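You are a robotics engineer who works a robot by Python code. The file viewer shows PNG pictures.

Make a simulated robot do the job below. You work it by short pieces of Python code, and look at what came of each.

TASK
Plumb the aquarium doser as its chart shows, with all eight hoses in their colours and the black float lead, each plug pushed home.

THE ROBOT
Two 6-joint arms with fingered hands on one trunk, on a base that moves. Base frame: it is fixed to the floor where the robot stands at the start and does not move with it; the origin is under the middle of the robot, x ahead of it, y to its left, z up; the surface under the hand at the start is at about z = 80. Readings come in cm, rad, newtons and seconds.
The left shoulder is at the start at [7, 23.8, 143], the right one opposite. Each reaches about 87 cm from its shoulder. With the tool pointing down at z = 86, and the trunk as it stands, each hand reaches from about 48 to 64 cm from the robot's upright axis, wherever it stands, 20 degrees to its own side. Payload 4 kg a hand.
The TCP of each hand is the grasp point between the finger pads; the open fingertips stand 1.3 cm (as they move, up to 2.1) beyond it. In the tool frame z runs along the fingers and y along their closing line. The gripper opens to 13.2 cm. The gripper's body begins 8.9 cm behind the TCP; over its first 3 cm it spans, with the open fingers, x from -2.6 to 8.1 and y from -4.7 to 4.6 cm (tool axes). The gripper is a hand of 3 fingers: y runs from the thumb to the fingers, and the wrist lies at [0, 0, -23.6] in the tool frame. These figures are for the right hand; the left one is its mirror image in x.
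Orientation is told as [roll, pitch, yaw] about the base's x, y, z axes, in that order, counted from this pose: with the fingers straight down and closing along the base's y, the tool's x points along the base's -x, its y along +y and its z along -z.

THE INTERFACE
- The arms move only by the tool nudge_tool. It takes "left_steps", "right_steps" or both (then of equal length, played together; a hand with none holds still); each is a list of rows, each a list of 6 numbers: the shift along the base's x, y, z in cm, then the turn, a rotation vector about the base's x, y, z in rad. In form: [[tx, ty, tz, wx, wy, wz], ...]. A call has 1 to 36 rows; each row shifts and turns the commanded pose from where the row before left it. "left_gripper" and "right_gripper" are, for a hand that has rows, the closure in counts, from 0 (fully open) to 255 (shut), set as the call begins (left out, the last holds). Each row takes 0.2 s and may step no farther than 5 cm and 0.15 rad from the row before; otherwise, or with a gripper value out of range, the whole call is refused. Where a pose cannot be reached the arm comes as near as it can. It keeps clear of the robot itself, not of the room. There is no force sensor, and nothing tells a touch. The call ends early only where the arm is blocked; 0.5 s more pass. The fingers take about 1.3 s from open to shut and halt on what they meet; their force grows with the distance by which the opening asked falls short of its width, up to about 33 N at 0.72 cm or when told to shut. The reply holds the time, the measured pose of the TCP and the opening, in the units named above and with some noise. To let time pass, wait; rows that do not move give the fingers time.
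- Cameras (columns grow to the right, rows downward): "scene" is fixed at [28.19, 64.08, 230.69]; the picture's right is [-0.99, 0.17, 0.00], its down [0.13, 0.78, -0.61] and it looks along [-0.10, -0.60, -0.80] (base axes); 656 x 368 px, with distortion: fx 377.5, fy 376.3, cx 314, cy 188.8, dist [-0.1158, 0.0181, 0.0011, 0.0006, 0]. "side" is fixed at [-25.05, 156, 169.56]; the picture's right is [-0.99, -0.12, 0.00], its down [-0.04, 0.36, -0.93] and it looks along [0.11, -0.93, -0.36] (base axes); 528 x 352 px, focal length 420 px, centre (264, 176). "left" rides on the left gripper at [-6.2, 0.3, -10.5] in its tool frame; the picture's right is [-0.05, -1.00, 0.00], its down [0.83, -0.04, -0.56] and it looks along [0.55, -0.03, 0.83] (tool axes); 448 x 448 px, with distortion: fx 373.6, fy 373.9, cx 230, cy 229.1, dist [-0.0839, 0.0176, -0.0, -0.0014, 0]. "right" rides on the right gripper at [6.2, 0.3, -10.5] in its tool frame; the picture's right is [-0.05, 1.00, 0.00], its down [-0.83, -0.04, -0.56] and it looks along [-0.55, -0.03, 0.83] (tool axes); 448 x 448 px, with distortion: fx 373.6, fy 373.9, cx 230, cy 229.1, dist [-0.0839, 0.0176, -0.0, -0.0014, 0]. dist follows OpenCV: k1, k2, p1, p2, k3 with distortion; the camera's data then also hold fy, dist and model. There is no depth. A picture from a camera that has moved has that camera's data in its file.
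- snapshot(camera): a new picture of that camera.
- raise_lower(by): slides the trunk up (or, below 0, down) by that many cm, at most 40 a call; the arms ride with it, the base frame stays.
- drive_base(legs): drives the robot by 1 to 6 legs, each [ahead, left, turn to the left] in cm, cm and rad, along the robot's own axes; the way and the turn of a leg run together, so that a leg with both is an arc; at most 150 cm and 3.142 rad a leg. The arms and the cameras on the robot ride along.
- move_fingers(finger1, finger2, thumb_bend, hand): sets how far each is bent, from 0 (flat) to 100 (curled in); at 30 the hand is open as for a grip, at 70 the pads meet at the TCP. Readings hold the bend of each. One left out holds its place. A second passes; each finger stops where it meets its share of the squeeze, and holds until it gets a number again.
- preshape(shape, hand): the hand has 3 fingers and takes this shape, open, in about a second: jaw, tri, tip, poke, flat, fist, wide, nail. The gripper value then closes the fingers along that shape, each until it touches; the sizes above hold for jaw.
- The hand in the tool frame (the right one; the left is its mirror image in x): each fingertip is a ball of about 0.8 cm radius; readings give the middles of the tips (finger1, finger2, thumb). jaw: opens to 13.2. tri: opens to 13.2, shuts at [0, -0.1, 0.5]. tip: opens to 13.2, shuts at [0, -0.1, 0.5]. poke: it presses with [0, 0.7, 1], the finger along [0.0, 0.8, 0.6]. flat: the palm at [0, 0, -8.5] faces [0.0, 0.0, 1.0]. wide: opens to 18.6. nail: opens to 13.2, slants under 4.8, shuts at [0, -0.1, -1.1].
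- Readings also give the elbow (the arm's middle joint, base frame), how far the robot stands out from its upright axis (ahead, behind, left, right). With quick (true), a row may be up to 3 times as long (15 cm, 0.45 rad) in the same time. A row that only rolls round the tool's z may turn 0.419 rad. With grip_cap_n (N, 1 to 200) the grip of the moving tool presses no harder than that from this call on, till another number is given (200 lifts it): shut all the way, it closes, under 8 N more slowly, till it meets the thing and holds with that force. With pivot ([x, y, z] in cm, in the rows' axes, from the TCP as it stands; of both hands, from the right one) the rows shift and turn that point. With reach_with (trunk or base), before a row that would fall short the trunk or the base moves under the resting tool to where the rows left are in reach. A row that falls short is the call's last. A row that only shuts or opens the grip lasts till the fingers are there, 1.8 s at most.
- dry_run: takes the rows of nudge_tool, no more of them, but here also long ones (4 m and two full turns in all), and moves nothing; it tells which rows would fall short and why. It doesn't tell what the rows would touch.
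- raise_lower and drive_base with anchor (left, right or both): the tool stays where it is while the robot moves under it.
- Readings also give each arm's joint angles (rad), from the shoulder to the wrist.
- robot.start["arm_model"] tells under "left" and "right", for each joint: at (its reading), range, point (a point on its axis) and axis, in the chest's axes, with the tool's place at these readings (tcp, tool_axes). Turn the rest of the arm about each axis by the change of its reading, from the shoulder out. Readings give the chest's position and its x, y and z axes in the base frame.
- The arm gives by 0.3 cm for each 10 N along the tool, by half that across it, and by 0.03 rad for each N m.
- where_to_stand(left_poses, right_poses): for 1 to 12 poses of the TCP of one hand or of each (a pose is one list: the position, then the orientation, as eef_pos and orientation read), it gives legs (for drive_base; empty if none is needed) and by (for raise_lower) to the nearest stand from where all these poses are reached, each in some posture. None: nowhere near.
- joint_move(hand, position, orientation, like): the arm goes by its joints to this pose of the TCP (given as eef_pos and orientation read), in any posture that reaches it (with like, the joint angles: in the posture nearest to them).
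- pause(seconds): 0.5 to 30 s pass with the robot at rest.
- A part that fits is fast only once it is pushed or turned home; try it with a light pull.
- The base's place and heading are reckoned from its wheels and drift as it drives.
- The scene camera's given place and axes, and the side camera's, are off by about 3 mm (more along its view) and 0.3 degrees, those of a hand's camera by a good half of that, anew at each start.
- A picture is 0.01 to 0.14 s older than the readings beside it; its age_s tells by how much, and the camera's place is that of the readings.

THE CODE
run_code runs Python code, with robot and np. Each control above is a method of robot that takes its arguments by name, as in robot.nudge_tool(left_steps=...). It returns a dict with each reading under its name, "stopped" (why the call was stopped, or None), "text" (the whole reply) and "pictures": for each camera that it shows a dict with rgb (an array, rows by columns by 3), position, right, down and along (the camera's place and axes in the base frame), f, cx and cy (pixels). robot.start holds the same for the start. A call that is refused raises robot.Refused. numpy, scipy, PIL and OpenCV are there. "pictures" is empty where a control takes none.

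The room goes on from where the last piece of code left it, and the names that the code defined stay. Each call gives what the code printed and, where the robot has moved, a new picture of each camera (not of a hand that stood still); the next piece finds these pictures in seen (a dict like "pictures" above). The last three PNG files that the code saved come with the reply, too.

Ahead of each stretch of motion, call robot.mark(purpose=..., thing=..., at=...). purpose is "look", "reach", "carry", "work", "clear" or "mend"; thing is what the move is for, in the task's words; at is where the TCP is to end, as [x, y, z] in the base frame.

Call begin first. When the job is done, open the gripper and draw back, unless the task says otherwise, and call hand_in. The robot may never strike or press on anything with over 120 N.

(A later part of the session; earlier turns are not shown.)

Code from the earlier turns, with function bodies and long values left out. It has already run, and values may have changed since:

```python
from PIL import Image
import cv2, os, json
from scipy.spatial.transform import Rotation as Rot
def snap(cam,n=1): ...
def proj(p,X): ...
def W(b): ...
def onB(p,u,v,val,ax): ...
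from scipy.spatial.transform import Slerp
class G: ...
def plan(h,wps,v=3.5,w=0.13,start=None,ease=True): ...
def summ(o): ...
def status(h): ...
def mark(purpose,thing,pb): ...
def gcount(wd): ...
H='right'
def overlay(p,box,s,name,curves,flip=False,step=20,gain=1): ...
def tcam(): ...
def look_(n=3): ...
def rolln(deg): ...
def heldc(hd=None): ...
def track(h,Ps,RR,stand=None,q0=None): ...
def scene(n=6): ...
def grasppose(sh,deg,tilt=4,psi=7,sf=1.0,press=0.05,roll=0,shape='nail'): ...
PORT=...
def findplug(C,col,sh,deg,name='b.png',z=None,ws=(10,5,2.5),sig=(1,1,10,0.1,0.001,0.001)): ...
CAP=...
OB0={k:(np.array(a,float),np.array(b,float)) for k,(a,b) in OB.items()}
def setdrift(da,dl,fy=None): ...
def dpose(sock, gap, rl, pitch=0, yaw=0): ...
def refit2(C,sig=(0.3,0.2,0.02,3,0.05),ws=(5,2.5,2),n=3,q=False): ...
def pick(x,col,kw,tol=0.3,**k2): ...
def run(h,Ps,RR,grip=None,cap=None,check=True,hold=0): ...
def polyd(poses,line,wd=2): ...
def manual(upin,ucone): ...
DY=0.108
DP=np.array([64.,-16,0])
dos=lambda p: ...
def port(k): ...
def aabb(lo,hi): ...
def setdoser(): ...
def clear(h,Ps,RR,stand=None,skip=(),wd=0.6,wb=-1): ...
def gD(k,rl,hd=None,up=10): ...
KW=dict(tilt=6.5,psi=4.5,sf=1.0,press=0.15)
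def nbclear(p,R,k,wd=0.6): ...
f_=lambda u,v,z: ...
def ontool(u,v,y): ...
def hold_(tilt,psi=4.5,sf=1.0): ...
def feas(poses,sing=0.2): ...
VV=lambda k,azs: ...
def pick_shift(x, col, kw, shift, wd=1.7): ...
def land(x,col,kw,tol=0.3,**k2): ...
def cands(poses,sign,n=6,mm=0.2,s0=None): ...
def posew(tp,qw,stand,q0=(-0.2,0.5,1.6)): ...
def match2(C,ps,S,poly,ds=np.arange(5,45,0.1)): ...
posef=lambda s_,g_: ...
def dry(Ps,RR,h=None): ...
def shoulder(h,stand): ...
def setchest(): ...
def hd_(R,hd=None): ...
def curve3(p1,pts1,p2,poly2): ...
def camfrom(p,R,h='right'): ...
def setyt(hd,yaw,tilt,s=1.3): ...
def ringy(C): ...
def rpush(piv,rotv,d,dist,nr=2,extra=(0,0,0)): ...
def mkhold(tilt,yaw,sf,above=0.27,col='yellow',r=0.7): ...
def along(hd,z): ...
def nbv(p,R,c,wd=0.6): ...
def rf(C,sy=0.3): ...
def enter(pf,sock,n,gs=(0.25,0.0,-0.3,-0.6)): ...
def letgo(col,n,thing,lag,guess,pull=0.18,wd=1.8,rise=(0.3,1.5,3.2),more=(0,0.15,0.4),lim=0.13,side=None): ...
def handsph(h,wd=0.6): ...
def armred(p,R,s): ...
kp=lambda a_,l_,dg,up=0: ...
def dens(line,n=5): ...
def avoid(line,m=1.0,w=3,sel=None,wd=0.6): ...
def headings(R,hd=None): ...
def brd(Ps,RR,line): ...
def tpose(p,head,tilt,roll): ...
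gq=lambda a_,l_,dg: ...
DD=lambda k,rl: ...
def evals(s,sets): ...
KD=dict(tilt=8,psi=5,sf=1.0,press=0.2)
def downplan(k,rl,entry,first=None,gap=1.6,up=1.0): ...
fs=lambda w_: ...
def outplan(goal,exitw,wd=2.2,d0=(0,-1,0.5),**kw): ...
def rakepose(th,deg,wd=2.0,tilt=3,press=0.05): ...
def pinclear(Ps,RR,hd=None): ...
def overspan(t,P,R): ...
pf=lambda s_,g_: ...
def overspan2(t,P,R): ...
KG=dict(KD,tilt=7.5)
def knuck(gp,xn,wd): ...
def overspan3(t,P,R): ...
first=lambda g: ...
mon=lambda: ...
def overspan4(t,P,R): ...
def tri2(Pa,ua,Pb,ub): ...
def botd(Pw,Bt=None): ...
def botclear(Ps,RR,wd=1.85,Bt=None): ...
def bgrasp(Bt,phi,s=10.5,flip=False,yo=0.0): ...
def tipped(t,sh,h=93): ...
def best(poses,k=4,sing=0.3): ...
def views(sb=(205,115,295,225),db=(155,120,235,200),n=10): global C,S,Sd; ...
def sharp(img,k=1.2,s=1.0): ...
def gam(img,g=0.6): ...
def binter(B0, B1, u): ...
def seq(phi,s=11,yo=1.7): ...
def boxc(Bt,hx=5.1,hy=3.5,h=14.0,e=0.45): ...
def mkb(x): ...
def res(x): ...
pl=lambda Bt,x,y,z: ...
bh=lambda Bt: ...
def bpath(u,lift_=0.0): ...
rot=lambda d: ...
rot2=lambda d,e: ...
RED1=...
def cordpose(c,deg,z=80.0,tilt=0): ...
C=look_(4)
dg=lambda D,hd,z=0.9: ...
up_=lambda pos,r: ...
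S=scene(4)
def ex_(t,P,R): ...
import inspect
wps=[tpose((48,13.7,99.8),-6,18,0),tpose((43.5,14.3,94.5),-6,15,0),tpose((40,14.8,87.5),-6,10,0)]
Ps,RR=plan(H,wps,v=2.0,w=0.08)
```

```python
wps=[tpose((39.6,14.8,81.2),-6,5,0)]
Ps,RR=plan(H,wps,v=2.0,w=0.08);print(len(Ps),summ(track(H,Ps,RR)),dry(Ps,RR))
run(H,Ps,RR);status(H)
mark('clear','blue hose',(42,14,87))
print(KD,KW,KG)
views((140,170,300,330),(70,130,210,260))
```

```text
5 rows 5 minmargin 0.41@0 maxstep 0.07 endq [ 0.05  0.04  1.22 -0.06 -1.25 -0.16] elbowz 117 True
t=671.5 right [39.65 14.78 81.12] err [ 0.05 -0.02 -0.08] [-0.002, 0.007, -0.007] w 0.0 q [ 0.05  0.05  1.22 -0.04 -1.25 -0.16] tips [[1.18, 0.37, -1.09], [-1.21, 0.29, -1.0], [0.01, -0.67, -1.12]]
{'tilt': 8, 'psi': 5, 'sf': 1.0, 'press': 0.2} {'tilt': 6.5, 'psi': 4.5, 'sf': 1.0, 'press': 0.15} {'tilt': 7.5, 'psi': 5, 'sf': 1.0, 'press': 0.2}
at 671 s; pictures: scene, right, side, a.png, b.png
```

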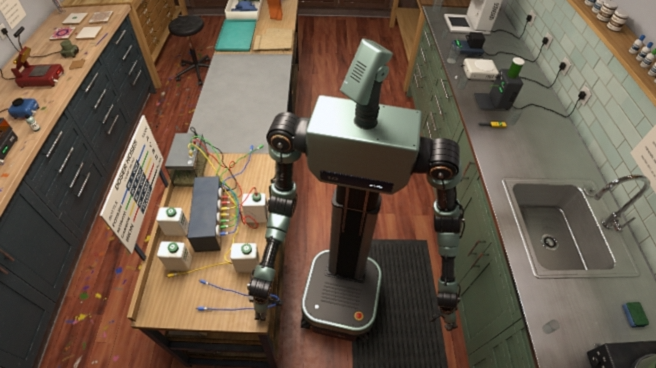

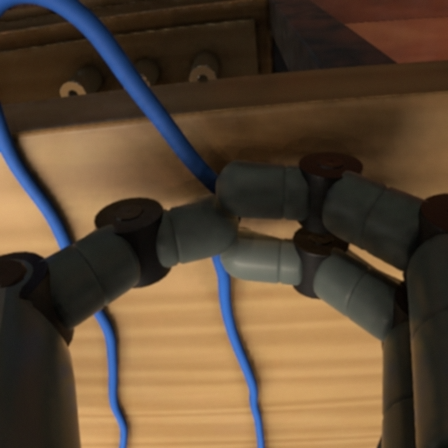

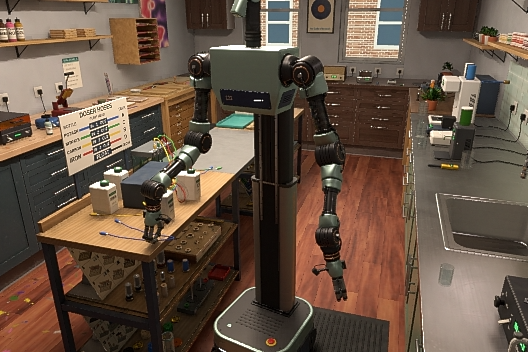

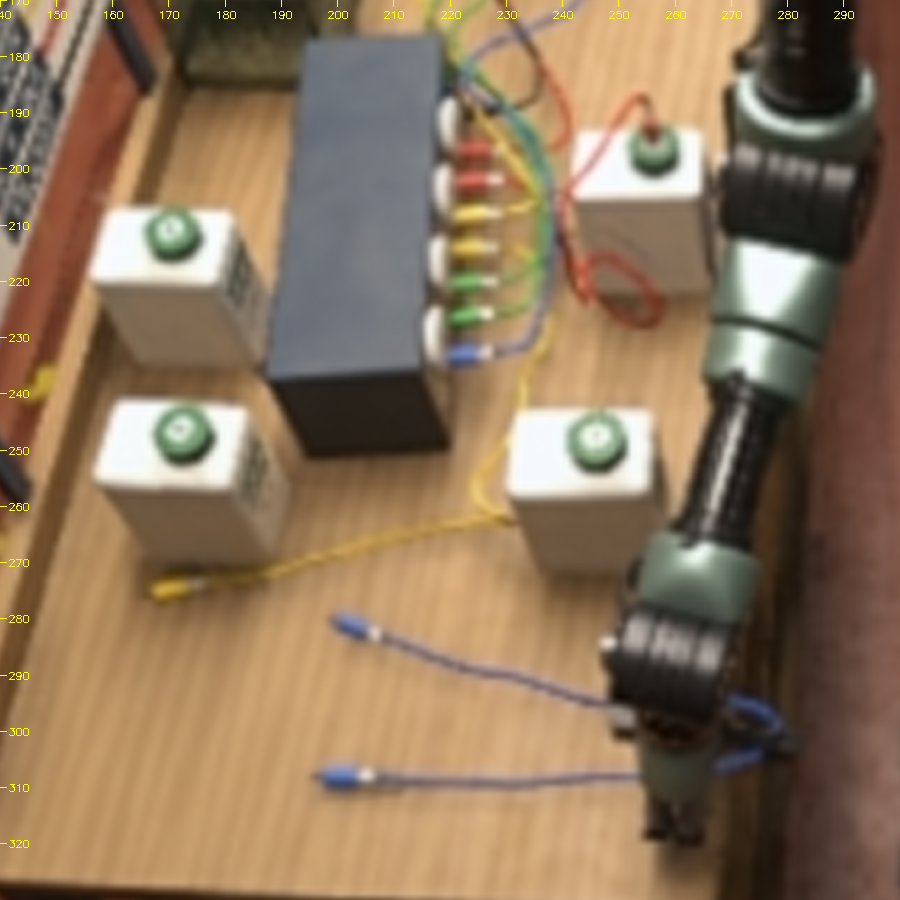

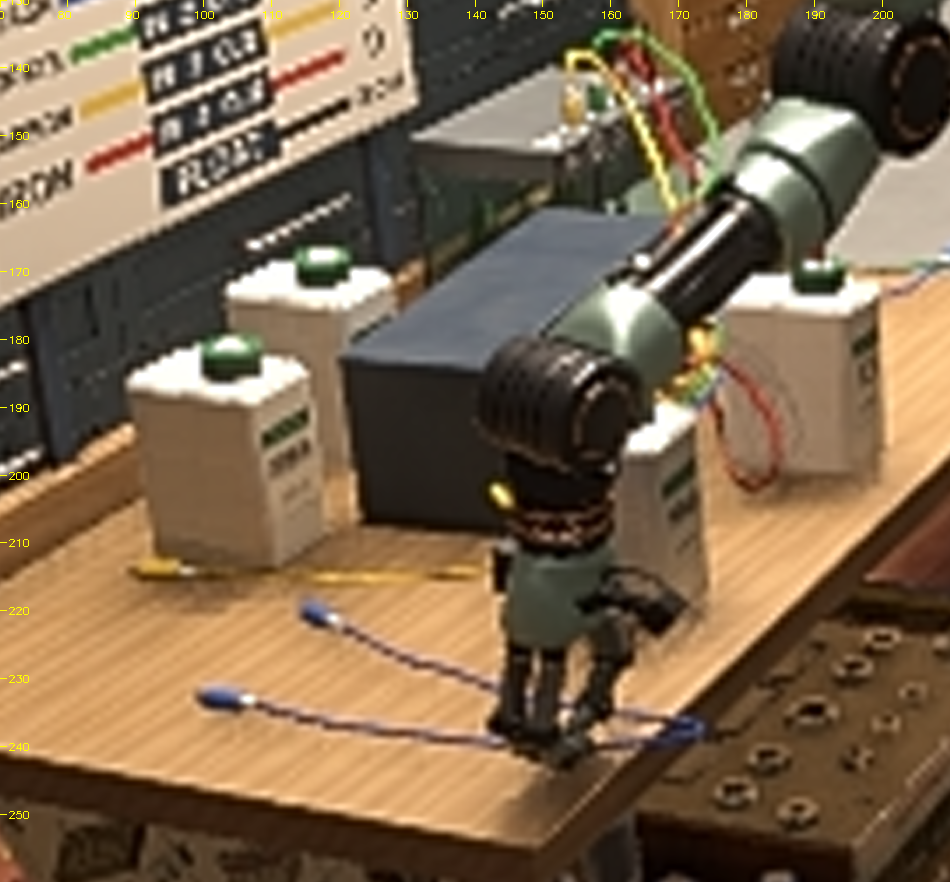

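```python
s1=onB(S,199.6,279.9,80.69,2);s2=onB(S,207,282.7,80.69,2);print(s1,s2,np.degrees(np.arctan2(*(s1-s2)[[1,0]])))
f1=onB(S,197.5,308,80.69,2);f2=onB(S,205.5,307.7,80.69,2);print(f1,f2)
sh0=s1+[1.5,-2.3,0];deg=-15
gp=grasppose(sh0,deg,**KD);p0,R0=G.cmd[H]
wps=[(p0+[0,0,0.3],R0),(p0+[0.5,0,2.5],R0),((p0+gp[0])/2+[0,0,6],None),(gp[0]+[0,0,4.0],gp[1])]
wps[2]=(wps[2][0],Slerp([0,1],Rot.from_matrix(np.array([R0,gp[1]])))(0.6).as_matrix())
Ps,RR=plan(H,wps,v=3.2,w=0.1)
Ps=np.vstack([p0+[0,0,0.1],Ps]);RR=np.concatenate([[R0],RR])
print(summ(track(H,Ps,RR)),clear(H,Ps,RR,skip=('pI','table'),wd=2.4),dry(Ps,RR));print(np.round(Ps,1).tolist())
```

```text
[64.8   4.39 80.69] [61.39  5.57 80.69] -19.08598635750392
[63.52 16.74 80.69] [60.22 16.51 80.69]
rows 12 minmargin 0.44@0 maxstep 0.11 endq [-0.01  0.6   1.08  0.5  -1.1  -0.34] elbowz 117 {'FL': (2.7, 7, 18)} True
[[39.6, 14.8, 81.3], [39.7, 14.8, 82.1], [40.8, 14.6, 84.3], [43.0, 13.6, 85.3], [46.1, 11.9, 86.0], [49.3, 10.1, 86.4], [52.3, 8.5, 86.5], [55.0, 7.2, 86.3], [57.7, 5.8, 85.9], [60.4, 4.4, 85.3], [63.2, 3.1, 84.3], [64.4, 2.5, 83.8]]
at 671 s; pictures: scene, side
```

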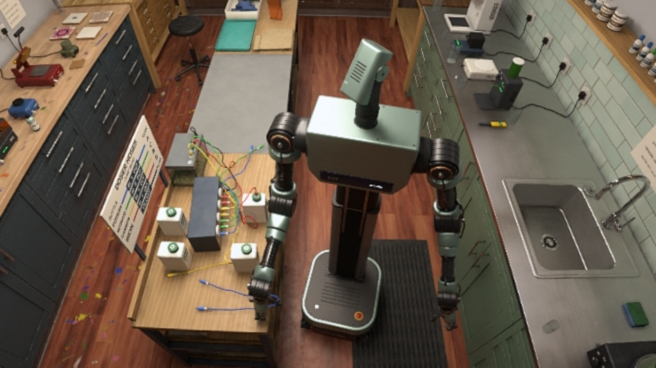

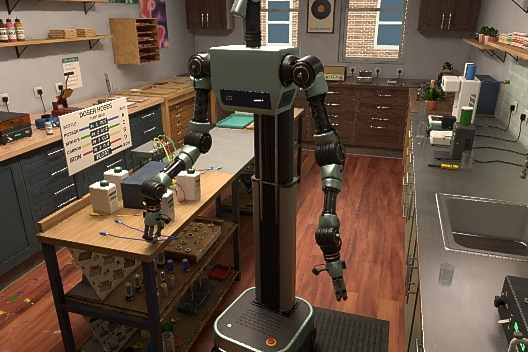

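```python
Ps[3:10,1]+=np.array([0.4,0.9,1.3,1.3,1.1,0.8,0.4])
run(H,Ps[:3],RR[:3],grip=gcount(2.4))
mark('reach','blue hose plug for IN1',gp[0])
run(H,Ps[3:],RR[3:]);status(H)
C=look_(4);overlay(C,np.array([0,0,448,448]),2,'a.png',[proj(C,W(sh0))])
```

```text
t=675.0 right [64.29  2.56 83.62] err [-0.12  0.05 -0.17] [-0.002, 0.008, 0.005] w 2.4 q [-0.    0.6   1.06  0.52 -1.1  -0.35] tips [[1.24, 1.96, -1.06], [-1.22, 1.99, -1.07], [0.06, -2.13, -1.12]]
at 675 s; pictures: scene, right, side, a.png
```

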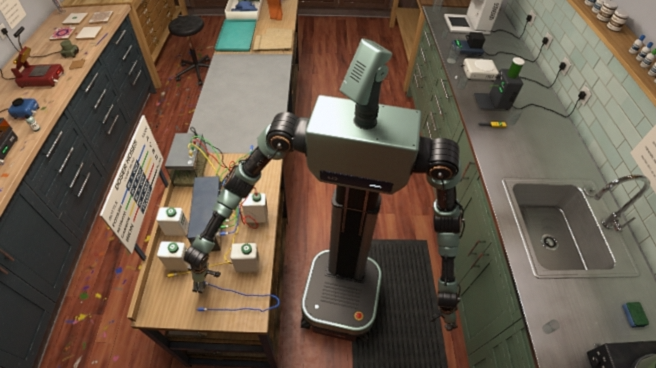

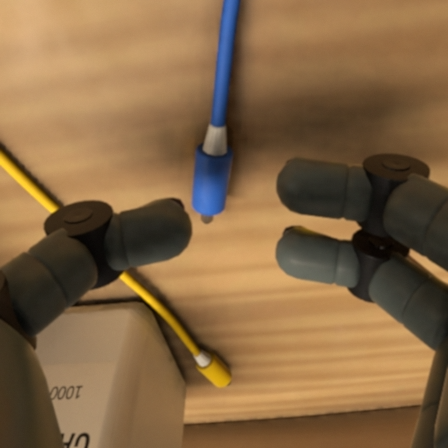

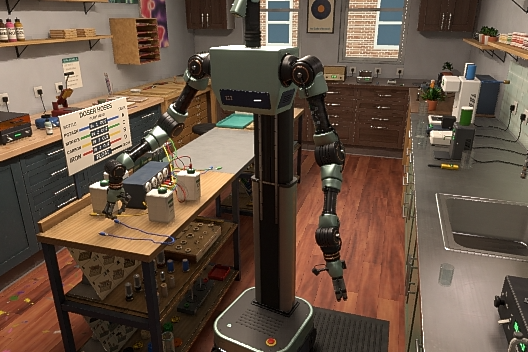

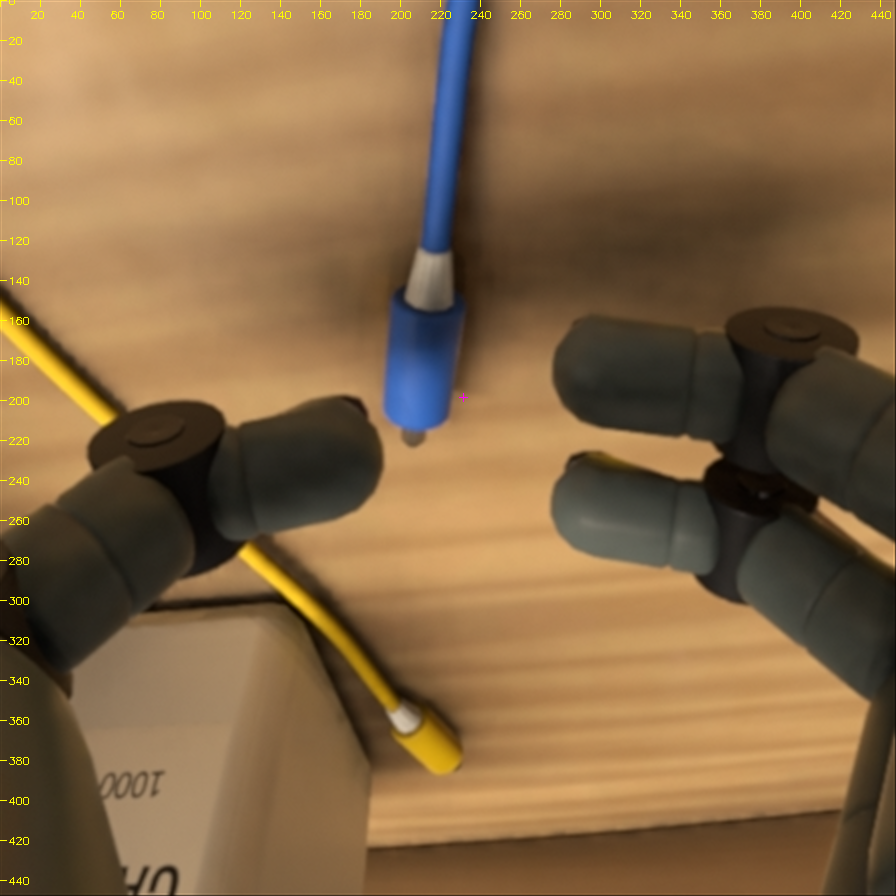

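```python
sh=onB(C,208,205,80.69,2);rr=onB(C,214.5,152,80.69,2);dg=np.degrees(np.arctan2(*(sh-rr)[[1,0]]));print(sh,rr,dg)
x=findplug(C,'blue',sh,dg)
yc=np.array([onB(C,u,v,80.25,2) for u,v in [(0,150),(55,208),(122,273),(170,318),(198,354)]]);print(np.round(yc,1))
print('yellow plug',onB(C,222,377,80.69,2),onB(C,205,361,80.69,2))
print('CARBON corner',onB(C,150,303,80,2),onB(C,75,305,80,2),onB(C,185,380,80,2))
gp=grasppose([x[0],x[1],x[5]],x[2],**KD);print(gp[0],polyd([gp],yc,2.4),clear(H,[gp[0]],[gp[1]],skip=('pI','table'),wd=2.4));print({k:v for k,v in OB0.items()})
```

```text
[66.42  1.02 80.69] [63.97  1.94 80.69] -20.551007006759953
plug [ 66.38   1.02 -20.77   0.71   2.64  80.69] rms 0.32 38
[[62.1 -6.6 80.2]
 [65.3 -5.9 80.2]
 [70.1 -4.7 80.2]
 [74.5 -3.6 80.2]
 [79.  -3.1 80.2]]
yellow plug [81.72 -2.08 80.69] [79.22 -2.65 80.69]
CARBON corner [73.18 -4.35 80.  ] [72.4  -8.83 80.  ] [82.91 -5.3  80.  ]
[64.54  1.63 79.79] [3.] {}
{'table': (array([  33., -250.,   70.]), array([92., 25., 80.])), 'doser': (array([ 57.67, -19.61,  80.  ]), array([ 70.49, -10.16,  94.  ])), 'heads': (array([ 56.82, -17.32,  88.4 ]), array([ 58.4 , -12.24,  93.3 ])), 'tank': (array([ 73.3, -68.6,  80. ]), array([ 88. , -45.5,  97. ])), 'FR': (array([ 38.2, -32.6,  80. ]), array([ 48.4 , -25.65,  94.2 ])), 'FL': (array([39.5, -7.3, 80. ]), array([50.2,  0. , 94.2])), 'BL': (array([70.6, -8. , 80. ]), array([81. , -0.6, 94.2])), 'BR': (array([ 74.3, -25. ,  80. ]), array([ 85. , -17.6,  94.2])), 'cFR': (array([ 39.9, -31.4,  93. ]), array([ 44.1, -27.2,  96.7])), 'cFL': (array([41.4, -5.8, 93. ]), array([45.6, -1.6, 96.7])), 'cBL': (array([72.4, -6.4, 93. ]), array([76.6, -2.2, 96.7])), 'cBR': (array([ 76. , -23.4,  93. ]), array([ 80.2, -19.2,  96.7])), 'chart': (array([ 88.5, -52.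 ,  96. ]), array([ 91.,   0., 128.])), 'rail': (array([ 88., -47.,  80.]), array([91. , 22. , 84.5])), 'pF': (array([ 75. , -66.1,  97. ]), array([ 82. , -64.5, 106. ])), 'pI': (array([ 40.5, -31. ,  96. ]), array([ 48. , -17. , 104.6])), 'pD': (array([ 70.5, -62. ,  95. ]), array([ 77., -57., 105.])), 'rD': (array([ 63., -61.,  80.]), array([ 72., -55.,  97.])), 'doser1': (array([ 58.56, -27.56,  80.  ]), array([ 71.35, -18.31,  94.  ])), 'doser2': (array([ 59.42, -35.51,  80.  ]), array([ 72.21, -26.27,  94.  ])), 'doser3': (array([ 60.28, -43.67,  80.  ]), array([ 73.1 , -34.22,  94.  ])), 'heads1': (array([ 57.56, -24.18,  88.4 ]), array([ 59.14, -19.1 ,  93.3 ])), 'heads2': (array([ 58.3 , -31.04,  88.4 ]), array([ 59.89, -25.96,  93.3 ])), 'heads3': (array([ 59.05, -37.9 ,  88.4 ]), array([ 60.63, -32.82,  93.3 ])), 'blk': (array([ 54., -66.,  82.]), array([ 72. , -42. ,  88.5])), 'pC': (array([ 72., -68.,  97.]), array([ 79. , -55.8, 106. ])), 'sp1': (array([ 52.5, -58. ,  80. ]), array([ 72., -40.,  90.])), 'sp2': (array([ 63., -66.,  80.]), array([ 77., -47., 106.]))}
at 675 s; pictures: b.png
```

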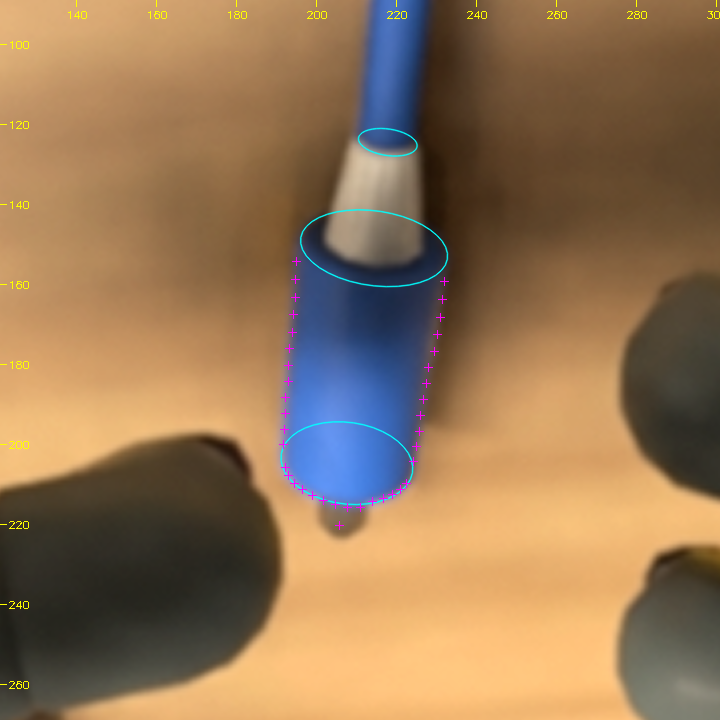

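```python
setdrift(1.4,-3.0)
ok=pick(x,'blue',KD);print(ok)
```

```text
t=676.2 right [64.51  1.77 79.78] err [-0.03  0.14 -0.01] [-0.008, 0.008, -0.0] w 2.45 q [ 0.1   0.54  0.81  0.47 -0.98 -0.34] tips [[1.16, 1.92, -1.17], [-1.22, 1.99, -1.07], [0.06, -2.13, -1.12]]
plug [ 66.26   1.02 -20.26   0.71   2.64  80.69] rms 0.43 38
z 79.78 target 79.83733137699096
t=677.5 right [64.57  1.8  79.75] err [ 0.03  0.17 -0.04] [-0.008, 0.008, -0.0] w 0.89 q [ 0.11  0.54  0.81  0.47 -0.98 -0.34] tips [[1.22, 1.14, -1.18], [-1.22, 1.14, -1.16], [0.04, -1.45, -1.13]]
t=678.8 right [64.71  1.64 82.74] err [ 0.17  0.01 -0.05] [-0.01, 0.006, -0.0] w 0.56 q [ 0.01  0.59  1.    0.51 -1.08 -0.27] tips [[1.25, 1.01, -1.25], [-1.22, 1.14, -1.16], [0.0, -1.19, -1.27]]
pick z 79.79366568849548
hold [-0.01 -0.06 -0.   -1.03 -0.05] rms 0.34 n 21 sh [-1.95 -0.23 -0.63] d [-0.99 -0.1   0.14]
tips s [3.36 0.93 1.92] above [0.17 0.42 0.36] yaw 5.5 tilt 8.0
True
at 679 s; pictures: scene, right, side, a.png
```

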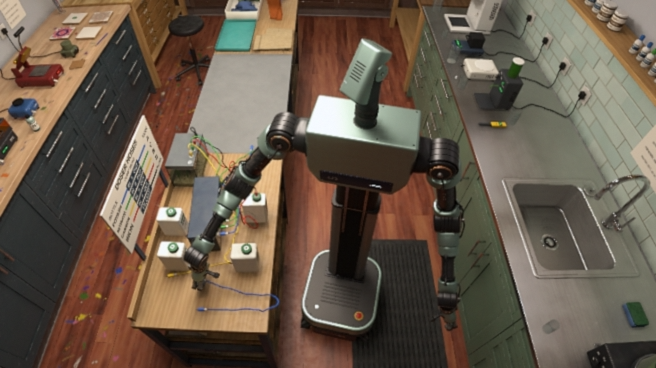

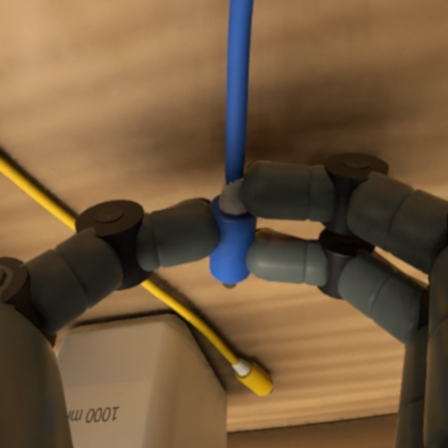

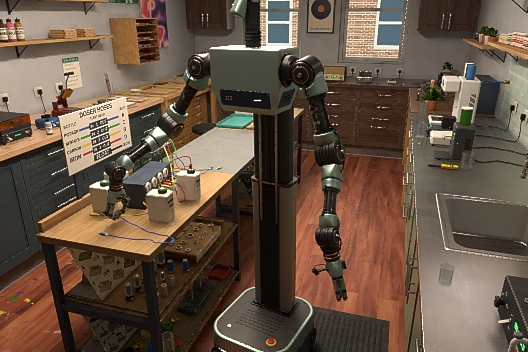

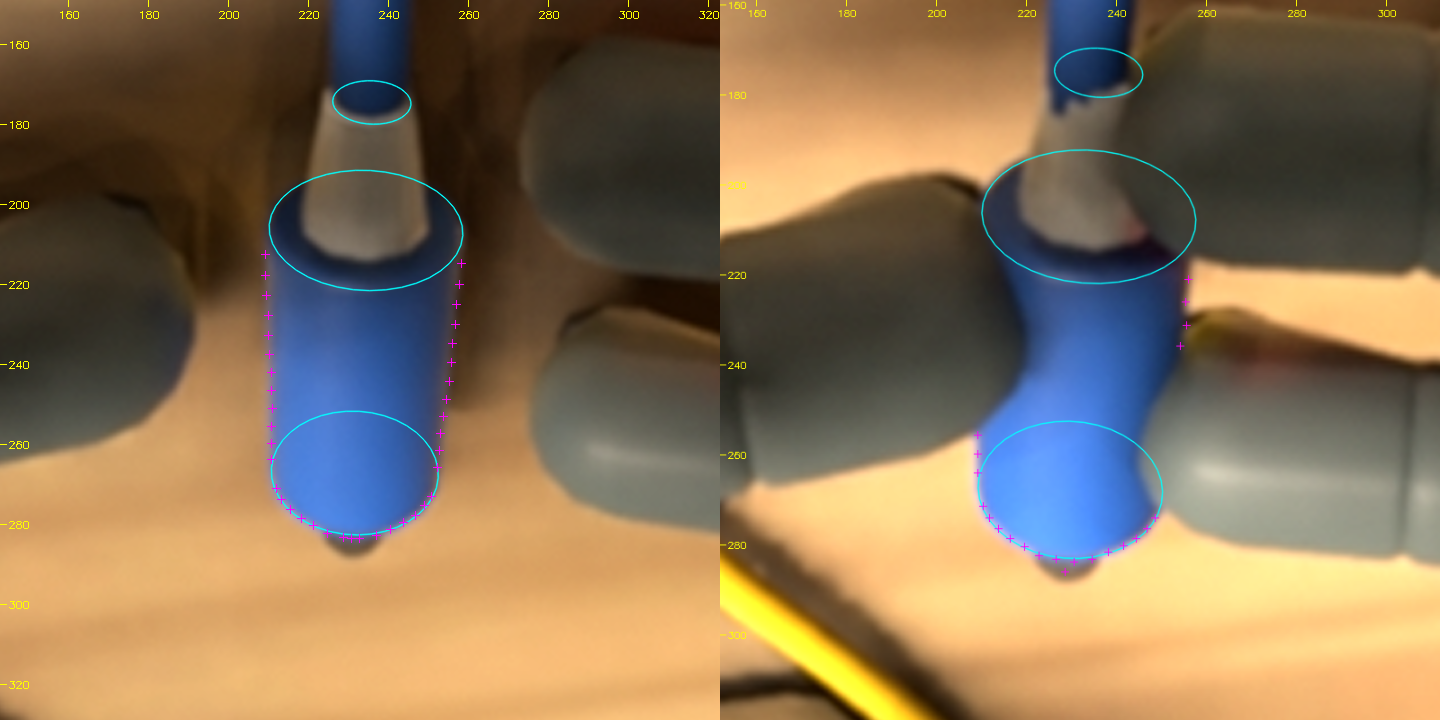

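```python
C=look_(6);refit2(C);print(G.hold['sh'],G.hold['d'])
G.hold=along(G.hold,-0.47) if abs(G.hold['sh'][2]+0.47)<0.3 else G.hold
rf(C)
overlay(C,np.array([190,150,280,300]),6,'a.png',heldc()+[proj(tcam(),G.hold['sh']+G.hold['d']*(G.hold['pin']-0.15)),proj(tcam(),G.hold['sh']-G.hold['d']*3.75)],gain=1.3,step=10)
print(PORT,port('IN1') if 'IN1' in PORT else None,G.fy,DY,DP)
for rl in [0,7,14,20,28]:
    g=dpose(port('IN1'),-0.8,rl);print(rl,np.round(g[0],1),clear(H,[g[0]],[g[1]],skip=('pI',)),nbclear(g[0],g[1],'OUT1'),nbclear(g[0],g[1],'OUT1',1.8))
```

```text
refit2 [ 0.   -0.   -0.   -0.15] dpitch 0.1 res 0.01 sh [-1.95 -0.23 -0.63]
tips s [3.37 0.93 1.92] above [0.17 0.42 0.36] yaw 5.7 tilt 7.9
[-1.95 -0.23 -0.63] [-0.99 -0.1   0.14]
refit2 [-0.02 -0.    0.   -0.05] dpitch 0.9 res 0.03 sh [-2.08 -0.24 -0.5 ]
tips s [3.5  1.06 2.05] above [0.34 0.56 0.51] yaw 5.7 tilt 7.0
{'in1': -12.5, 'out1': -15.75, 'in2': -19.4, 'out2': -22.65, 'in3': -26.3, 'out3': -29.55, 'in4': -33.2, 'out4': -36.45, 'float': -40.83} None 0.068 0.108 [ 64. -16.   0.]
Traceback (most recent call last):
  File "code480", line 7, in <module>
    g=dpose(port('IN1'),-0.8,rl);print(rl,np.round(g[0],1),clear(H,[g[0]],[g[1]],skip=('pI',)),nbclear(g[0],g[1],'OUT1'),nbclear(g[0],g[1],'OUT1',1.8))
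            ~~~~^^^^^^^
  File "code248", line 10, in port
    def port(k): return dos([58.2,PORT[k],85.25])+G.dr
                                  ~~~~^^^
KeyError: 'IN1'
at 679 s; pictures: a.png
```

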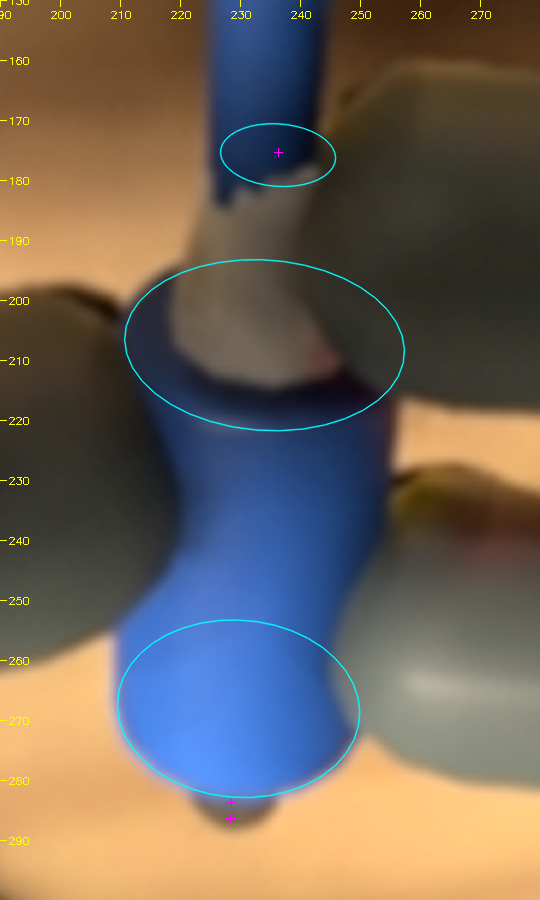

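```python
manual(229.0,234.3);rf(C)
print(port('in1'))
for rl in [0,7,14,20,28]:
  for gap in [1.6,-0.8]:
    g=dpose(port('in1'),gap,rl);print(rl,gap,np.round(g[0],1),clear(H,[g[0]],[g[1]],skip=('pI',)),nbclear(g[0],g[1],'out1'),nbclear(g[0],g[1],'out1',1.8))
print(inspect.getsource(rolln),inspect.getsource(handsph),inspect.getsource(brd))
print(np.round(handsph(H,0.6),1).tolist())
```

```text
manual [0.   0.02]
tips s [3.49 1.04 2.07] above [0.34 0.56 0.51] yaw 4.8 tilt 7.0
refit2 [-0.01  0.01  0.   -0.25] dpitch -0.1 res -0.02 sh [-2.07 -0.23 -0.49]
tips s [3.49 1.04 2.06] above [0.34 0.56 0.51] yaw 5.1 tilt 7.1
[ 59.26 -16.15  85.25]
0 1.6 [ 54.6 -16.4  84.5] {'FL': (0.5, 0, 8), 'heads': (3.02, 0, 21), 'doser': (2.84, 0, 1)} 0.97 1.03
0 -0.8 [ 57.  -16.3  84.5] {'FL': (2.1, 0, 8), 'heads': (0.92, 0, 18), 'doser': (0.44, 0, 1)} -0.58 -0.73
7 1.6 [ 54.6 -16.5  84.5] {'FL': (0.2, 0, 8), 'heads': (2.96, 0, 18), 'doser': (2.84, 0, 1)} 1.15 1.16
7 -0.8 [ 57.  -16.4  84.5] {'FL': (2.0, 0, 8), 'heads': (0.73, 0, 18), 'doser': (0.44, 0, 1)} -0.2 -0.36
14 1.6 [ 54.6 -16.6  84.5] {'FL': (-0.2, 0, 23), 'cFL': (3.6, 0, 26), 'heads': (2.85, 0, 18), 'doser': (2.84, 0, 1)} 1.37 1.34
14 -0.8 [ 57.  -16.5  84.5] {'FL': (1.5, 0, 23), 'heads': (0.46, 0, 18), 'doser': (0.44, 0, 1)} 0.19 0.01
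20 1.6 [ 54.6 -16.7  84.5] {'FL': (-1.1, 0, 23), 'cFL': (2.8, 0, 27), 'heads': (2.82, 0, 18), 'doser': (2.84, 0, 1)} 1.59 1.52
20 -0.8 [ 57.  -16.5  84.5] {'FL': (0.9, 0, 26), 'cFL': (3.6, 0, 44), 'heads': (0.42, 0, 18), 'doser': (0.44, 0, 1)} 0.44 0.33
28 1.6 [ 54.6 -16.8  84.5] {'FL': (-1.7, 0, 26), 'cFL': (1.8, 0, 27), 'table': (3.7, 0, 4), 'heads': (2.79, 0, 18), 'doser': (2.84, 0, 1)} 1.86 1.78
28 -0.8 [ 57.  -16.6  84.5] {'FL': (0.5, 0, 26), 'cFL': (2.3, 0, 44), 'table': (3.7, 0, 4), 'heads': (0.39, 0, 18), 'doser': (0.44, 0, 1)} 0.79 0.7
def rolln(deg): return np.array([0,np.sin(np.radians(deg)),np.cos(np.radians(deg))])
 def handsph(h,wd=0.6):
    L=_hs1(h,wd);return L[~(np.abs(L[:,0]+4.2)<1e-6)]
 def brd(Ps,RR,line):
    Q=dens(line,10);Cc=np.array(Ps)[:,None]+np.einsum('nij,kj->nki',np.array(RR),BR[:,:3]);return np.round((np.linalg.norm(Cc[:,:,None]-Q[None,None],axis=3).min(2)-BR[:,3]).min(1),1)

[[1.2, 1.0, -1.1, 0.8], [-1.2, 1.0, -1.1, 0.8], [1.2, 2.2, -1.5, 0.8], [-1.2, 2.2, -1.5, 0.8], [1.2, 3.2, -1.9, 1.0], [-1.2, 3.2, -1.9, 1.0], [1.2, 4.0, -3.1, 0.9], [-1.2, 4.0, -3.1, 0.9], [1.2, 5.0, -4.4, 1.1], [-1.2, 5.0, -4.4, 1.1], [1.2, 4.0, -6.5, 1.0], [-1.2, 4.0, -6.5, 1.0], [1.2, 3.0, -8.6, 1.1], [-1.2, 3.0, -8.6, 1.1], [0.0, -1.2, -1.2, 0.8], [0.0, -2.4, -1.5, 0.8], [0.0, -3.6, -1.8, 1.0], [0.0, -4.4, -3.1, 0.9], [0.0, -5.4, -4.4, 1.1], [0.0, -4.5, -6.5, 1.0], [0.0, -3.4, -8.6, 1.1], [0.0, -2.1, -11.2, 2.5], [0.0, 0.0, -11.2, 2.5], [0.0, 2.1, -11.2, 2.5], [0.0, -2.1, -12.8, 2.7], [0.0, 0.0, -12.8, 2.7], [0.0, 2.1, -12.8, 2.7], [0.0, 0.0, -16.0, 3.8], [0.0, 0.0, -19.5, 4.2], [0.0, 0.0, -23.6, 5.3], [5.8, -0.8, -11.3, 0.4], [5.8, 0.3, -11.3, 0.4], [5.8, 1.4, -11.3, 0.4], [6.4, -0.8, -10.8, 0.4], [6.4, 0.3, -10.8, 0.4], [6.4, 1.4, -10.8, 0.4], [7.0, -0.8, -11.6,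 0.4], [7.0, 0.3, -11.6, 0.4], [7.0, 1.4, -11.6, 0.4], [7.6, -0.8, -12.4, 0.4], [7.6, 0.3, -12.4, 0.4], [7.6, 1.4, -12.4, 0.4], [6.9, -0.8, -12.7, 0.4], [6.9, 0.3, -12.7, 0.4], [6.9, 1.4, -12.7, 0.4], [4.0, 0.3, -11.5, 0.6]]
at 679 s; pictures: none, as the robot has not moved
```

```python
S=scene(16);Sd=snap('side',12)
def boxl(a0,a1,l0,l1,z): return np.array([[a0,l0,z],[a1,l0,z],[a1,l1,z],[a0,l1,z],[a0,l0,z]])
cur=[proj(S,W(boxl(39.5,50.2,-7.3,0,94.2))),proj(S,W(boxl(39.5,50.2,-7.3,0,80))),proj(S,W(np.array([dos(p) for p in boxl(58.2,70.2,-43.2,-10.8,94)]))),proj(S,W(np.array([dos(p) for p in boxl(58.2,70.2,-43.2,-10.8,80)])))]
overlay(S,np.array([205,215,270,280]),14,'a.png',cur,step=5,gain=0.9)
overlay(S,np.array([205,215,270,280]),14,'b.png',[],step=5,gain=0.9)
```

```text
at 679 s; pictures: a.png, b.png
```

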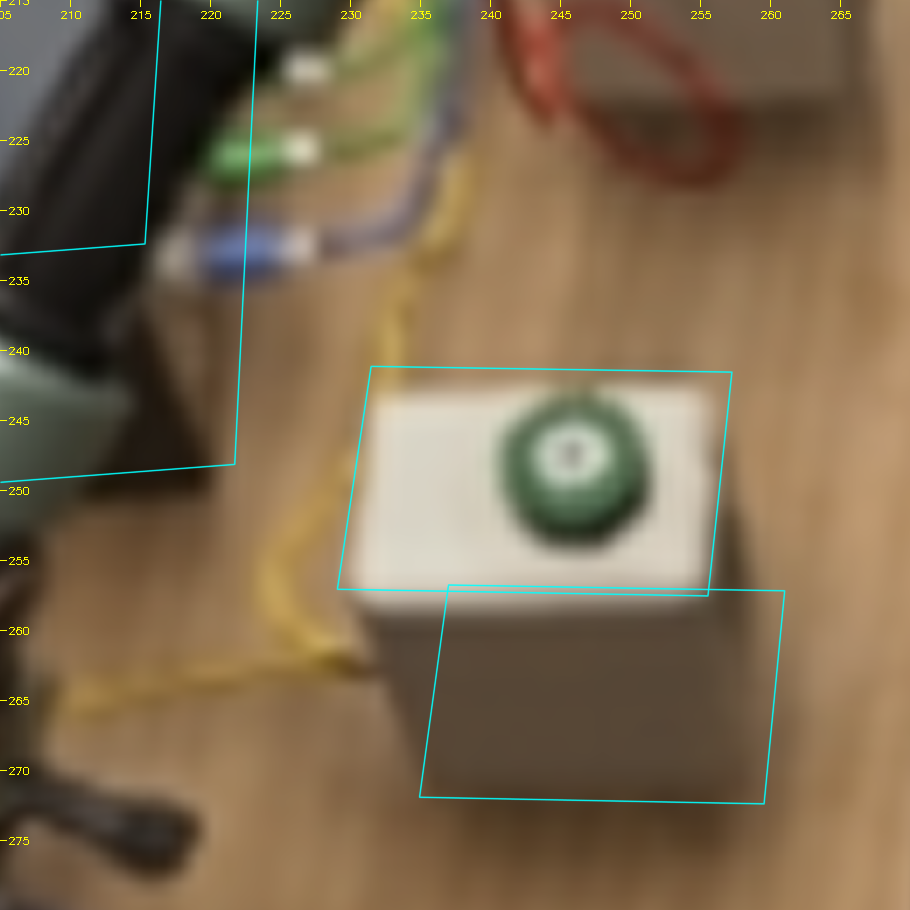

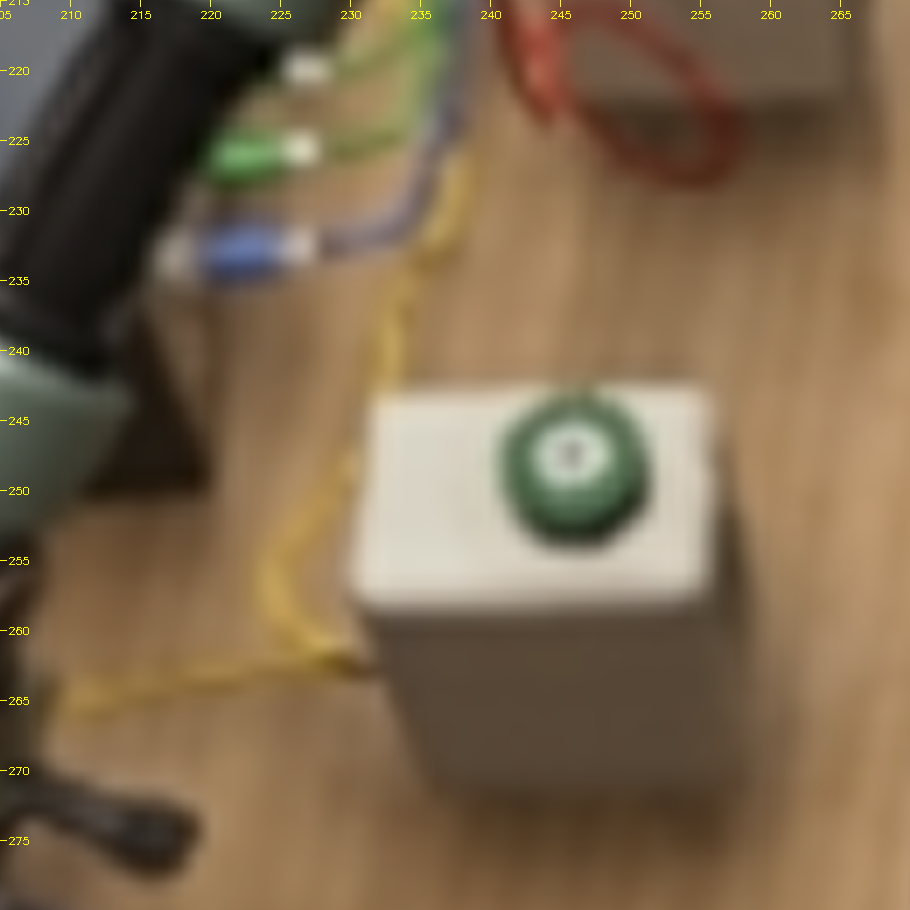

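```python
for nm,(u,v,z) in dict(out1_front=(219.2,232.8,85.25),out1_rear=(225,232.6,85.25),dosFLbot=(220,250.5,80),FL_br=(231.8,242.8,93.6),FL_bl=(230,258,93.6),FL_fr=(255.5,242.5,93.6),FL_bl_bot=(235.3,271.5,80),cap=(245.8,247.5,96.3)).items(): print(nm,onB(S,u,v,z,2))
print(dos([58.2,-15.75,85.25]),dos([58.2,-12.5,85.25]),dos([58.2,-10.8,80]))
print(CAP)
# bottle height from vertical edge
for z in [93,93.5,94,94.5]: print(z,onB(S,230,258.3,z,2))
```

```text
out1_front [ 58.53 -16.36  85.25]
out1_rear [ 55.93 -16.52  85.25]
dosFLbot [ 58.28 -10.25  80.  ]
FL_br [50.11 -6.85 93.6 ]
FL_bl [49.91  0.12 93.6 ]
FL_fr [40.28 -7.17 93.6 ]
FL_bl_bot [50.06 -0.2  80.  ]
cap [43.49 -3.34 96.3 ]
[ 58.21 -16.38  85.25] [ 57.86 -13.15  85.25] [ 57.67 -11.46  80.  ]
{'IRON': array([ 41.9, -29.3,  96.3]), 'POTASH': array([43.5, -3.7, 96.3]), 'CARBON': array([74.5, -4.3, 96.3]), 'NITRATE': array([ 78.1, -21.3,  96.3])}
93 [50.04 -0.05 93.  ]
93.5 [49.92  0.2  93.5 ]
94 [49.8   0.45 94.  ]
94.5 [49.67  0.69 94.5 ]
at 679 s; pictures: none, as the robot has not moved
```

```python
OB0['FL']=(np.array([39.9,-6.95,80]),np.array([49.8,0.1,93.6]));setdrift(1.6,-3.0)
RL=12
g1=dpose(port('in1'),1.3,8)
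wps=[tpose((62,-0.5,86.3),-26,7,0),tpose((57.8,-6,88.2),-38,6,0),tpose((55.6,-11.5,87.8),-26,6,2),(g1[0]+[0,0.8,1.0],g1[1])]
Ps,RR=plan(H,wps,v=2.2,w=0.1)
print(summ(track(H,Ps,RR)),dry(Ps,RR))
for p,R in zip(Ps,RR): print(np.round(p,1),clear(H,[p],[R],skip=('pI','table')))
print(pinclear(Ps,RR));print(brd(Ps,RR,RED1+G.dr),polyd(list(zip(Ps,RR)),RED1+G.dr,0.6))
```

```text
rows 16 minmargin 0.41@12 maxstep 0.14 endq [-0.73  0.81  1.64  0.56 -0.99 -0.26] elbowz 122 True
[64.   1.2 83.8] {}
[62.8  0.3 85.5] {}
[61.7 -0.8 86.5] {}
[60.4 -2.3 87.3] {}
[59.1 -3.9 87.9] {'FL': (3.2, 0, 18)}
[57.9 -5.7 88.2] {'FL': (1.8, 0, 18)}
[57.  -7.7 88.1] {'FL': (1.8, 0, 18), 'cFL': (3.2, 0, 33)}
[56.1 -9.9 88. ] {'cFL': (2.2, 0, 33), 'FL': (3.0, 0, 19)}
[ 55.6 -11.5  87.8] {'cFL': (1.5, 0, 33), 'FL': (2.7, 0, 0), 'heads': (3.66, 0, 16), 'doser': (3.3, 0, 1)}
[ 55.5 -12.5  87.6] {'cFL': (1.4, 0, 34), 'FL': (2.6, 0, 0), 'heads': (3.28, 0, 15), 'doser': (2.73, 0, 1)}
[ 55.3 -13.5  87.3] {'cFL': (1.2, 0, 38), 'FL': (2.2, 0, 10), 'heads': (2.83, 0, 1), 'doser': (2.35, 0, 1)}
[ 55.3 -14.3  87. ] {'FL': (1.7, 0, 12), 'cFL': (1.8, 0, 38), 'heads': (2.55, 0, 1), 'doser': (2.18, 0, 1)}
[ 55.2 -15.   86.6] {'FL': (1.2, 0, 10), 'cFL': (2.8, 0, 38), 'heads': (2.48, 0, 1), 'doser': (2.19, 0, 1)}
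[ 55.1 -15.5  86.2] {'FL': (0.8, 0, 8), 'cFL': (3.9, 0, 41), 'heads': (2.6, 0, 1), 'doser': (2.29, 0, 1)}
[ 55.1 -15.7  85.7] {'FL': (0.4, 0, 8), 'heads': (2.57, 0, 16), 'doser': (2.42, 0, 1)}
[ 55.1 -15.7  85.5] {'FL': (0.3, 0, 8), 'heads': (2.46, 0, 16), 'doser': (2.48, 0, 1)}
[13.4 12.5 11.3  9.9  8.2  6.4  4.6  2.8  1.6  1.1  1.   1.   1.1  1.1  1.1  1.1]
[24.8 24.3 23.4 21.9 20.1 18.3 15.9 13.4 11.6 10.4  9.2  8.   6.8  5.8  5.   4.7] [21.1 19.4 17.7 15.7 13.5 11.5  9.2  6.9  5.5  5.   4.7  4.7  4.4  4.1  4.   4.1]
at 679 s; pictures: scene, side
```

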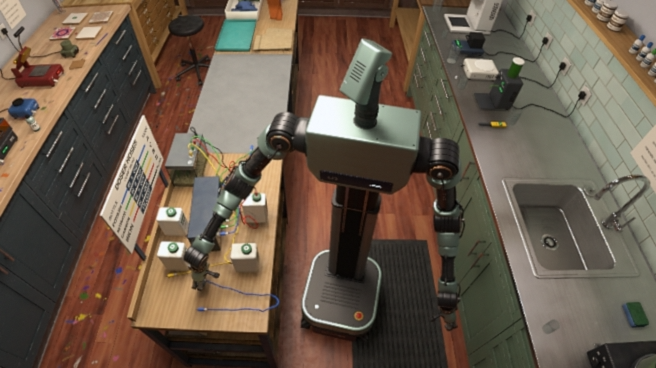

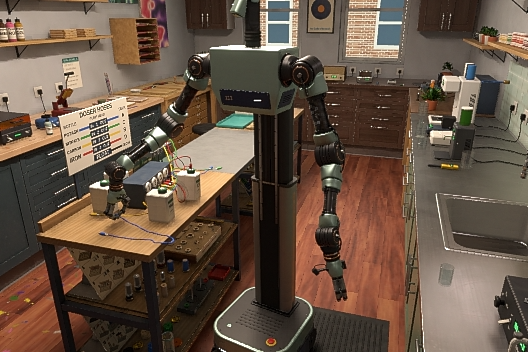

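```python
wps=[tpose((62,-0.3,86.6),-26,7,0),tpose((58.3,-5.5,88.8),-36,6,0),tpose((57.1,-8.2,88.9),-33,6,0)]
Ps,RR=plan(H,wps,v=2.2,w=0.1);print(clear(H,Ps,RR,skip=('pI','table')),pinclear(Ps,RR))
mark('carry','blue hose plug to IN1',dpose(port('in1'),-0.9,RL)[0])
run(H,Ps,RR);status(H)
views((190,205,290,315),(95,160,190,245))
cur=[proj(C,W(port(k))) for k in ['in1','out1']]+[proj(C,W(np.array([dos([58.2,-10.8,z]) +G.dr for z in (80,94)])))]
overlay(C,np.array([0,0,448,448]),2,'c.png',cur,gain=1.3)
```

```text
{'FL': (2.0, 6, 18), 'cFL': (3.6, 7, 33)} [13.5 12.7 11.6 10.2  8.5  6.7  5.   4.2]
t=680.7 right [57.41 -8.33 88.76] err [ 0.31 -0.13 -0.14] [-0.004, 0.009, -0.001] w 0.55 q [-0.58  0.89  1.64  0.73 -1.09  0.42] tips [[1.25, 1.01, -1.25], [-1.22, 1.14, -1.16], [0.0, -1.19, -1.27]]
at 681 s; pictures: scene, right, side, a.png, b.png, c.png
```

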